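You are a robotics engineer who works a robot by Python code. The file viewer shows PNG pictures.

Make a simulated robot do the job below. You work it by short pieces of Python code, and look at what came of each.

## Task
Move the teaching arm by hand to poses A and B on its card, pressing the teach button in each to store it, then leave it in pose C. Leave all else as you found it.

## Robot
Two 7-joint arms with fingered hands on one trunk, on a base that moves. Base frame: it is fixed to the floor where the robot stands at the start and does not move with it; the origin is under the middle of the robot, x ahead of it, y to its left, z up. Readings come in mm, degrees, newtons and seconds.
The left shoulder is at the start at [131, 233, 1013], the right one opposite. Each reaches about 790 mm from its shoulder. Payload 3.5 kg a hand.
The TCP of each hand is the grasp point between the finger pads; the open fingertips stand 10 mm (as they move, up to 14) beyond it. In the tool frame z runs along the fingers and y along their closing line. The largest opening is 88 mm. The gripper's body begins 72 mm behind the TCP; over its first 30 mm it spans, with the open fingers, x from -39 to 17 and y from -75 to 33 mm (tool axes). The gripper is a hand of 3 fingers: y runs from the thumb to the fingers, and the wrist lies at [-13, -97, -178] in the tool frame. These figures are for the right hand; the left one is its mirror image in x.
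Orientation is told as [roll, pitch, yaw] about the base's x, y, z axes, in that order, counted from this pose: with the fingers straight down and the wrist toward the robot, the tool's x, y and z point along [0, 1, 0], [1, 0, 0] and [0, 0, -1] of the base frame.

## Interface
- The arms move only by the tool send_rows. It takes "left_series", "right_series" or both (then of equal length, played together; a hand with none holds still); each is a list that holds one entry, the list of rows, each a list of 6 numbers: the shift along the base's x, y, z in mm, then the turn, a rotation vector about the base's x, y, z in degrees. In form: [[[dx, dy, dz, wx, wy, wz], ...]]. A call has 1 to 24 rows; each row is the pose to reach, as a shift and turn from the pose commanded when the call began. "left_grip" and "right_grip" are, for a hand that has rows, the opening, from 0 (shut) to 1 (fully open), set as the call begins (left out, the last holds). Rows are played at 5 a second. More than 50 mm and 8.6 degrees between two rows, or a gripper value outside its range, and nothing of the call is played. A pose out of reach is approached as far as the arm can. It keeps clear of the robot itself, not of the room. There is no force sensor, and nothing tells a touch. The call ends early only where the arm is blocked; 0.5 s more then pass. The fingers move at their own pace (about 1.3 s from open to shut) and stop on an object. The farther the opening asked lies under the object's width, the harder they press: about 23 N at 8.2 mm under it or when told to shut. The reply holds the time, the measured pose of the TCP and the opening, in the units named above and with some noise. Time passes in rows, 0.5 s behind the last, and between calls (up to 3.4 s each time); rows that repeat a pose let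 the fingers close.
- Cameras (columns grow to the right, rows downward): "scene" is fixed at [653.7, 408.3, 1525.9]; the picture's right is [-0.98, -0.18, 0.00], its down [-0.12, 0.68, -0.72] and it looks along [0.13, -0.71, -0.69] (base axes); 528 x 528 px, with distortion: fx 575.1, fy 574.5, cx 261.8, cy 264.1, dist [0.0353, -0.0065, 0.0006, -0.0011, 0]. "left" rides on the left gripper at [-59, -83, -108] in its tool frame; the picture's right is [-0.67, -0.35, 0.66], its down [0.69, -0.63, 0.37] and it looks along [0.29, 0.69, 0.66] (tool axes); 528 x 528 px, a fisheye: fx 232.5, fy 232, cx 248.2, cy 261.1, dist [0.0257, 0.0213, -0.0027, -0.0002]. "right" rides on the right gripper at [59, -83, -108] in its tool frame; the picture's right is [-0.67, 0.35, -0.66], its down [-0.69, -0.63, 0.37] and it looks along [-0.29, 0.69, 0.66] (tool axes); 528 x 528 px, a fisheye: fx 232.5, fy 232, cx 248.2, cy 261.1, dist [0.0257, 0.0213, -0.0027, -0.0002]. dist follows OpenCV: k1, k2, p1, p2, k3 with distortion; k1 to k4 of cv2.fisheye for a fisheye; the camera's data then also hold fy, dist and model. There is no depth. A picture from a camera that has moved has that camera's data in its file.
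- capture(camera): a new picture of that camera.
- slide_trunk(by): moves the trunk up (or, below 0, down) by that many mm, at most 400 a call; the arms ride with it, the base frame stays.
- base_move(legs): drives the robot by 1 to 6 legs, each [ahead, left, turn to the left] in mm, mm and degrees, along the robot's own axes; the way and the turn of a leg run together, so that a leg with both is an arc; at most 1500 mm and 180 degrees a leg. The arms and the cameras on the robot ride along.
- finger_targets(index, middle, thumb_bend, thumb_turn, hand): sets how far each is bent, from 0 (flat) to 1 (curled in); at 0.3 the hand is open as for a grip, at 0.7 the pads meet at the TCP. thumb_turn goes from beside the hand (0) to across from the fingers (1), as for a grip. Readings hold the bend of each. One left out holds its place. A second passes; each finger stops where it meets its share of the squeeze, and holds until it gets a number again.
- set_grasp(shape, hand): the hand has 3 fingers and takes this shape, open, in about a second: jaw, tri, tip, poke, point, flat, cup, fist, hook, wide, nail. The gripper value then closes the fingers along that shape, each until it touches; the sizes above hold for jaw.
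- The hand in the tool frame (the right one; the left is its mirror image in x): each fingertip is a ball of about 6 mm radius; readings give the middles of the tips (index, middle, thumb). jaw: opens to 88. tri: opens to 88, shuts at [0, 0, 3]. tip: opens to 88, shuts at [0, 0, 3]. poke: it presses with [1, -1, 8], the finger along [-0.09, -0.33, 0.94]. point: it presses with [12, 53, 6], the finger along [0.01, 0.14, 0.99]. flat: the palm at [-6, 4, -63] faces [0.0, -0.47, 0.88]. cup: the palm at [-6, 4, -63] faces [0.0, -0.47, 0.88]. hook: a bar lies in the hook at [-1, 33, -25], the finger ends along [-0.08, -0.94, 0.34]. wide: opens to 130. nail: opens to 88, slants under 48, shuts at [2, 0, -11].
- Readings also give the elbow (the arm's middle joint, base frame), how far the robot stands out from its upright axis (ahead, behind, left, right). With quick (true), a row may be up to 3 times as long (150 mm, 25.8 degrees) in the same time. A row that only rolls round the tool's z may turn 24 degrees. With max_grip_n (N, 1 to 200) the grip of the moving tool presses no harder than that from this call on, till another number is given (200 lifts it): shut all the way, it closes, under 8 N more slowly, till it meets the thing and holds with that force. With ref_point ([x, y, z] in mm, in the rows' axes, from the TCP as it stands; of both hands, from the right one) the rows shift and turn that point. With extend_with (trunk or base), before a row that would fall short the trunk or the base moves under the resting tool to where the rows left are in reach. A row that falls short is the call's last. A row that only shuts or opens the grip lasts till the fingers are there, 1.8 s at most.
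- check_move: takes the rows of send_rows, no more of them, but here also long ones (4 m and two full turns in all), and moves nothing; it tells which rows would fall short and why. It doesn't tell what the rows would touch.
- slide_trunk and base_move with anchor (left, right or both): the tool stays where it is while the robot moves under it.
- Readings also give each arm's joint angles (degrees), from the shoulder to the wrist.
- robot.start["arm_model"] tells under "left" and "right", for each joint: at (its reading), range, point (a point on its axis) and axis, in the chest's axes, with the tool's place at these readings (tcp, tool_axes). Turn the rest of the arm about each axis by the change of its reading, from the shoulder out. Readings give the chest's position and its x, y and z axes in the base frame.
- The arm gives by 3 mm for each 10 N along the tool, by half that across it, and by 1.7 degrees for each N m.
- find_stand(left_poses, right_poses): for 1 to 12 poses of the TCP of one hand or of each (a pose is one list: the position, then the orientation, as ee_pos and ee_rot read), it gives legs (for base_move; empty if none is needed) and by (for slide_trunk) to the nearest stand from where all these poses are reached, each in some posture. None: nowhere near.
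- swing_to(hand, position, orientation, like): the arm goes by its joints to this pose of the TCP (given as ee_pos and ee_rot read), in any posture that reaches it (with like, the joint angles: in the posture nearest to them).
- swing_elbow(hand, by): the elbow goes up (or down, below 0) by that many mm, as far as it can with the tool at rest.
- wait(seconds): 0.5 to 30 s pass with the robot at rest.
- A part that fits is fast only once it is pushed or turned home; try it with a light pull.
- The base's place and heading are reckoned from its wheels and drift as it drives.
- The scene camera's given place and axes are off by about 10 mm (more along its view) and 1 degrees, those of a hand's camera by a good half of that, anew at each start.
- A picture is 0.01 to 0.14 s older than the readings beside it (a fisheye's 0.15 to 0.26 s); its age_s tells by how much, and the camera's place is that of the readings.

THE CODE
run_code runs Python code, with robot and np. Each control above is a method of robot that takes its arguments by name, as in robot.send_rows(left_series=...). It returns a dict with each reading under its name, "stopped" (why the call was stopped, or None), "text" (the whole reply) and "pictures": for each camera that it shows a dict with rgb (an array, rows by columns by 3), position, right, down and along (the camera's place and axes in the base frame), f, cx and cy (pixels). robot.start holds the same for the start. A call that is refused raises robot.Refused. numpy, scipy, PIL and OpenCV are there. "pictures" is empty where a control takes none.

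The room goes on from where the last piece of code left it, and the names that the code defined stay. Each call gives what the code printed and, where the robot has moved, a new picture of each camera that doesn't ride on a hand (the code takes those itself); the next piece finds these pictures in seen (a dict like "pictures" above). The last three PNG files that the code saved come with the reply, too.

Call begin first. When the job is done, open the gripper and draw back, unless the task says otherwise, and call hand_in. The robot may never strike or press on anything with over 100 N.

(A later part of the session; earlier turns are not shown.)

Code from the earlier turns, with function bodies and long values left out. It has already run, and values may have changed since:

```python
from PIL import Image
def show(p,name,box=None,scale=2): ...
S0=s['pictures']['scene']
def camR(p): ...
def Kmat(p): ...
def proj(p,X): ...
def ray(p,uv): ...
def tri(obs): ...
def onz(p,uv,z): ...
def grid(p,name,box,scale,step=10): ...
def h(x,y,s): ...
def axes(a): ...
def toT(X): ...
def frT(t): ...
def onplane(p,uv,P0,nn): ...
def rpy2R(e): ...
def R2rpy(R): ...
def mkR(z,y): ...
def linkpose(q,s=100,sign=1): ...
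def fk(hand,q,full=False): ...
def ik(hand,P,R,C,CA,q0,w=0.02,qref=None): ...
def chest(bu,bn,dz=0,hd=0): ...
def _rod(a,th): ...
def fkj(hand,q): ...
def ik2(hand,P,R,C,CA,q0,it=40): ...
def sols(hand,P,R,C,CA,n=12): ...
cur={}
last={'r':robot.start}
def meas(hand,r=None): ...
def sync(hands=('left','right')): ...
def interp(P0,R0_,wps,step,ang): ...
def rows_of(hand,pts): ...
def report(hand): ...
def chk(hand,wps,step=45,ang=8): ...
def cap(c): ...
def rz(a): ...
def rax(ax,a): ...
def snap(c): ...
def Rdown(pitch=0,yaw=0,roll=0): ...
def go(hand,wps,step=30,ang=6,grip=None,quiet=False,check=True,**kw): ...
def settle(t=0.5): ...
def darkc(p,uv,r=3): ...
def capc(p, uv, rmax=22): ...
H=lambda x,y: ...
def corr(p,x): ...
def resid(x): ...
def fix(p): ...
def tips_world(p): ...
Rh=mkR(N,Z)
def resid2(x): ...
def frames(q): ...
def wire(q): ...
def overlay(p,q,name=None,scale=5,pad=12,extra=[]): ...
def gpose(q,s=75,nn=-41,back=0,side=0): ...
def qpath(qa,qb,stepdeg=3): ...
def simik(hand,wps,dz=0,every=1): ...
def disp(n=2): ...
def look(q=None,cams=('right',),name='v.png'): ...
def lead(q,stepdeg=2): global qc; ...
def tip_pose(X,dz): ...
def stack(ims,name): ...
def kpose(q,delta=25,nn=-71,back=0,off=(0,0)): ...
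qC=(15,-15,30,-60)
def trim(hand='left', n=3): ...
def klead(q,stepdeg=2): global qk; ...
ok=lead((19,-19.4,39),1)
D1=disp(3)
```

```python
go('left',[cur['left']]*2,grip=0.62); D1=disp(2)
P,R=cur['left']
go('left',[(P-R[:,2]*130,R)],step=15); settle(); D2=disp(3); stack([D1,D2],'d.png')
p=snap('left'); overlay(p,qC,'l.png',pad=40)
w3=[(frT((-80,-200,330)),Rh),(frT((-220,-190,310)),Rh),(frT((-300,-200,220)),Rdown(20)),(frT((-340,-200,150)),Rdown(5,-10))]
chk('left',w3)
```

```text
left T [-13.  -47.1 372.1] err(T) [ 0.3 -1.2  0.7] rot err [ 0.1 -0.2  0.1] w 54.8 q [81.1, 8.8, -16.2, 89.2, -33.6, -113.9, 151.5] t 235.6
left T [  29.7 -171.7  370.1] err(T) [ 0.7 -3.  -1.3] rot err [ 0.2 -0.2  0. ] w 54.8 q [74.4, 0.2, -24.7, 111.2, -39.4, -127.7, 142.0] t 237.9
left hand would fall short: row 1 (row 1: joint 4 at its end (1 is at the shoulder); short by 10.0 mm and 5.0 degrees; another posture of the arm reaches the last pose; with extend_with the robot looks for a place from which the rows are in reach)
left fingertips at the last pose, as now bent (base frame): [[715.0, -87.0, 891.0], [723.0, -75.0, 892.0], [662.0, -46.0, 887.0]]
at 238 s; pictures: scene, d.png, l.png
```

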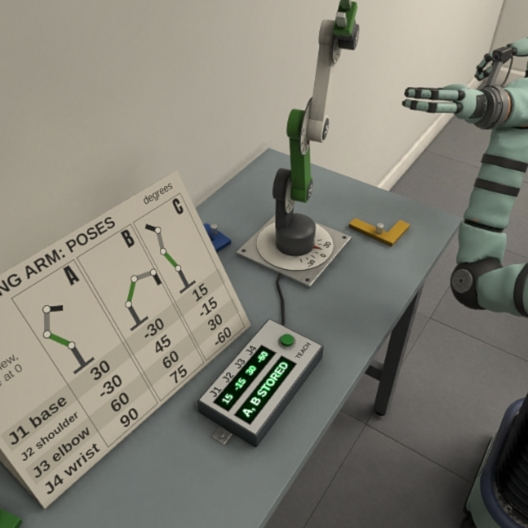

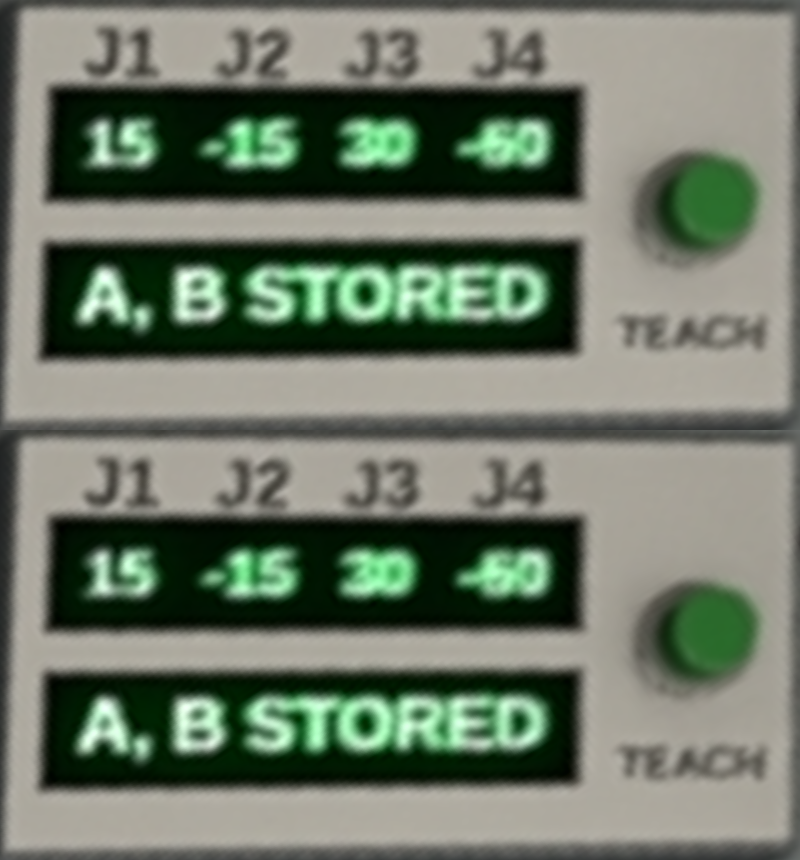

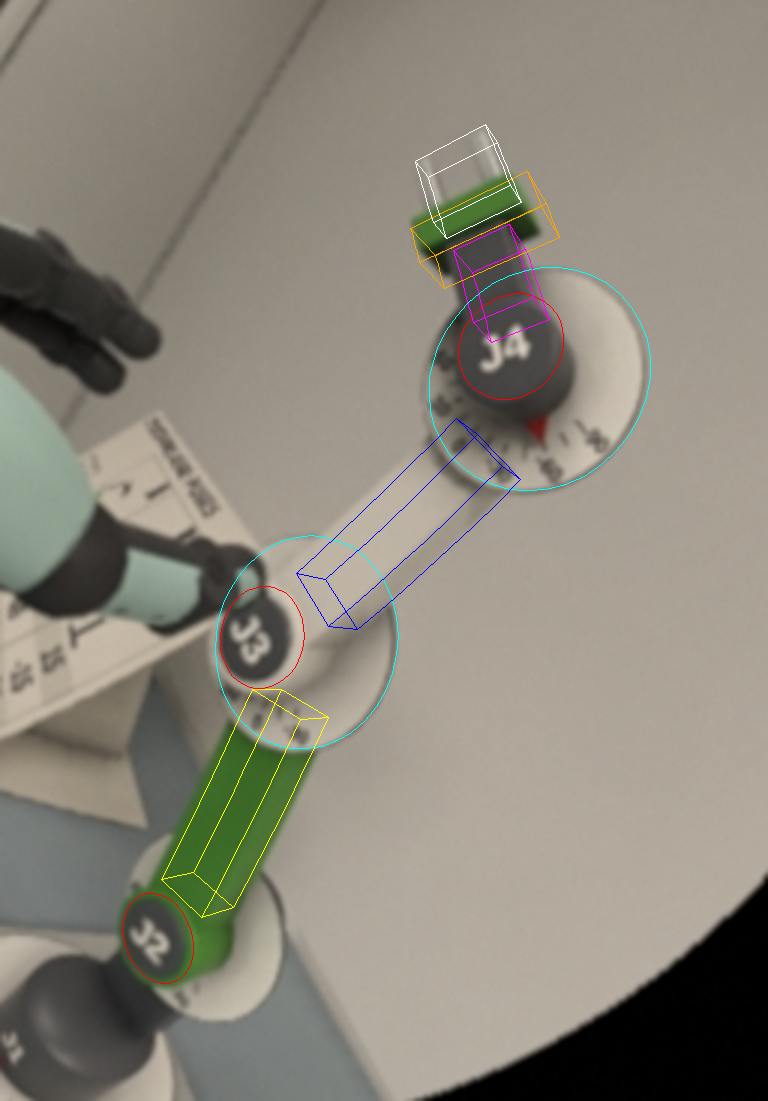

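```python
P,R=cur['left']
go('left',[(P-R[:,2]*90,R)],step=20,grip=1.0)
settle(8)
D=disp(5); D.save('d.png')
s=cap('scene')
W=np.concatenate([S0['rgb'],s['rgb'],np.clip(np.abs(S0['rgb'].astype(int)-s['rgb'].astype(int))*3,0,255).astype(np.uint8)],1)
Image.fromarray(W).save('cmp.png')
show(cap('left'),'l.png'); print(last['r']['text'])
```

```text
left T [  58.3 -253.7  372.7] err(T) [-0.1  0.1  1.3] rot err [-0.1 -0.3 -0. ] w 87.1 q [77.4, -1.8, -35.9, 120.3, -33.9, -148.6, 144.1] t 239.8
time: 247.8
left_ee_pos: [483.9, -409.3, 1114.1]
left_ee_rot: [-90.2, -19.7, 85.9]
left_grip_width: 87.1
left_shape: jaw
left_bend: [0.32, 0.3, 0.33, 0.97]
left_fingertips: [[-4.7, 46.3, 1.8], [8.7, 50.3, 2.8], [-0.3, -48.8, 0.3]]
left_joint angles: [77.4, -1.9, -35.9, 120.2, -33.9, -148.6, 144.1]
left_elbow: [402.6, -334.3, 847.8]
right_ee_pos: [366.6, -764.5, 974.0]
right_ee_rot: [0.3, -19.6, 6.4]
right_grip_width: 87.5
right_shape: jaw
right_bend: [0.3, 0.3, 0.3, 0.97]
right_fingertips: [[5.2, 49.6, 2.3], [-8.8, 50.1, 3.0], [-0.1, -50.4, 1.5]]
right_joint angles: [6.2, 99.4, 33.9, 127.7, -103.1, 54.2, -172.3]
right_elbow: [-53.3, -871.7, 1050.5]
trunk travel left (down, up): [-98.0, 356.0]
robot x, y, heading: [9.2, -322.1, -22.7]
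stands out: [560.0, 260.0, 312.0, 606.0]
chest position: [72.9, -350.5, 1007.7]
chest axes: [[0.8722, -0.361, -0.33], [0.383, 0.9237, 0.0018], [0.3042, -0.1279, 0.944]]
at 248 s; pictures: scene, d.png, cmp.png, l.png
```

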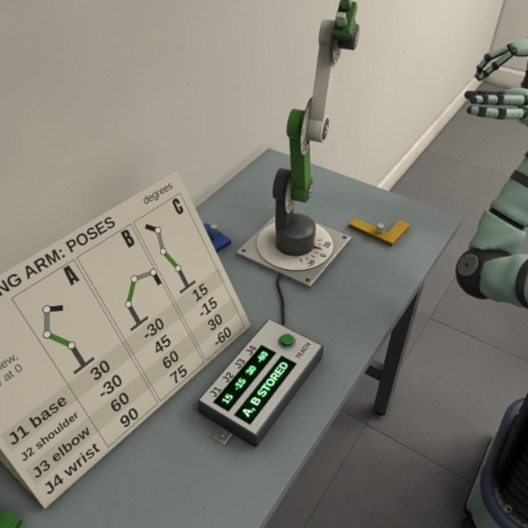

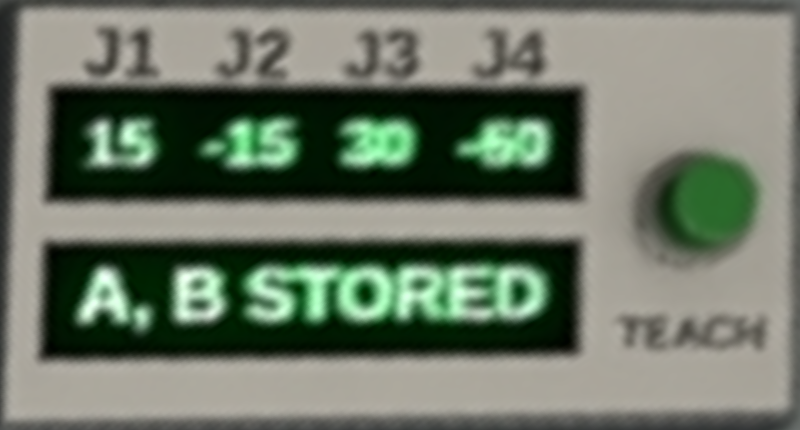

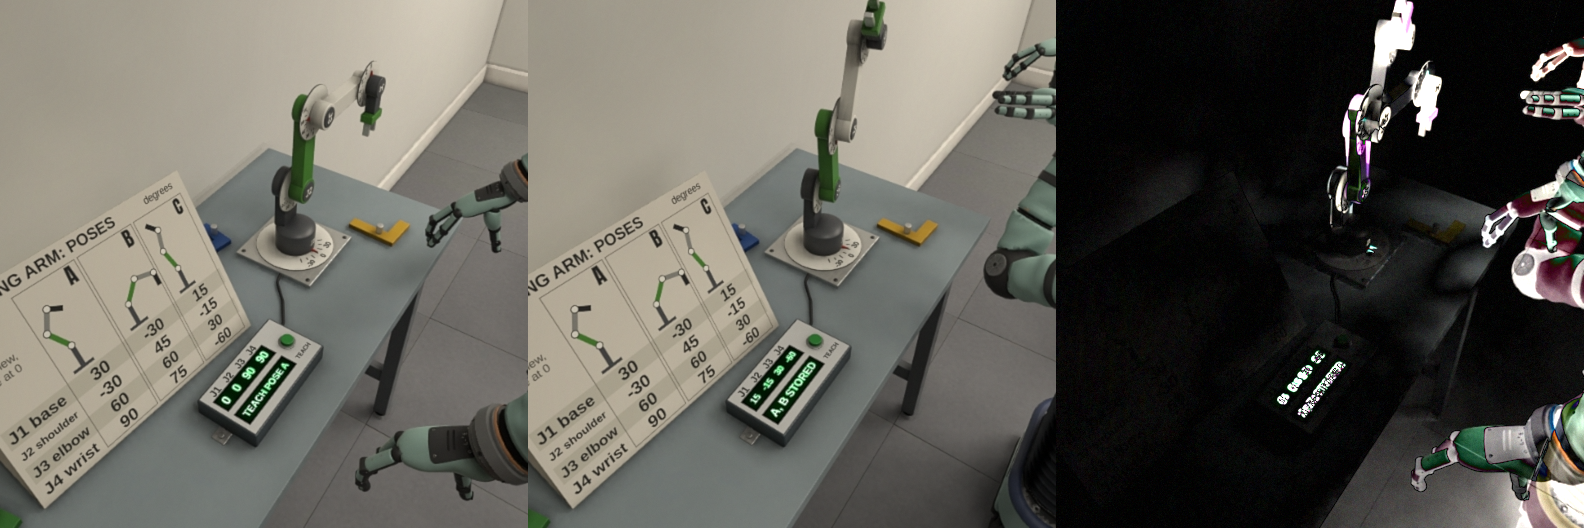

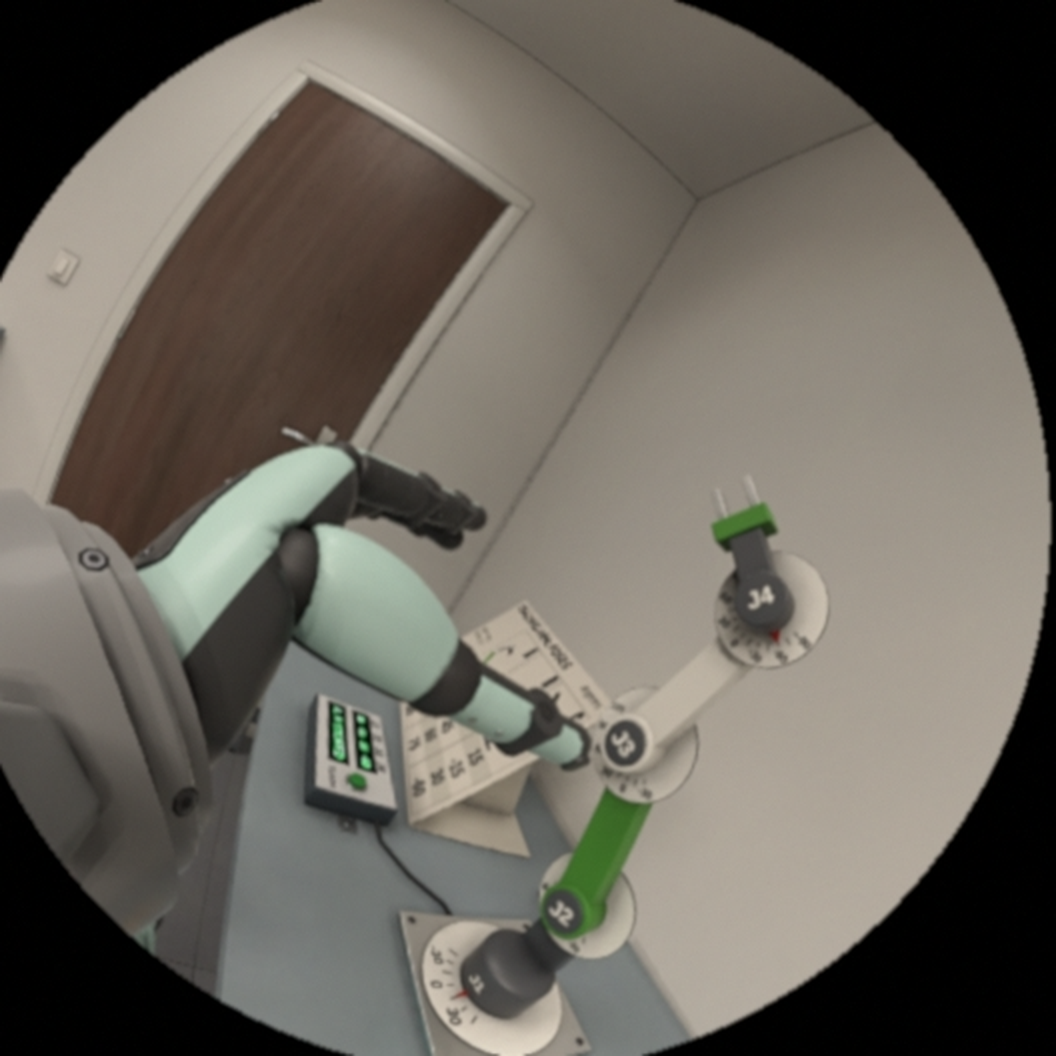

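Request:
hand_in()

```text
Handed in.
```

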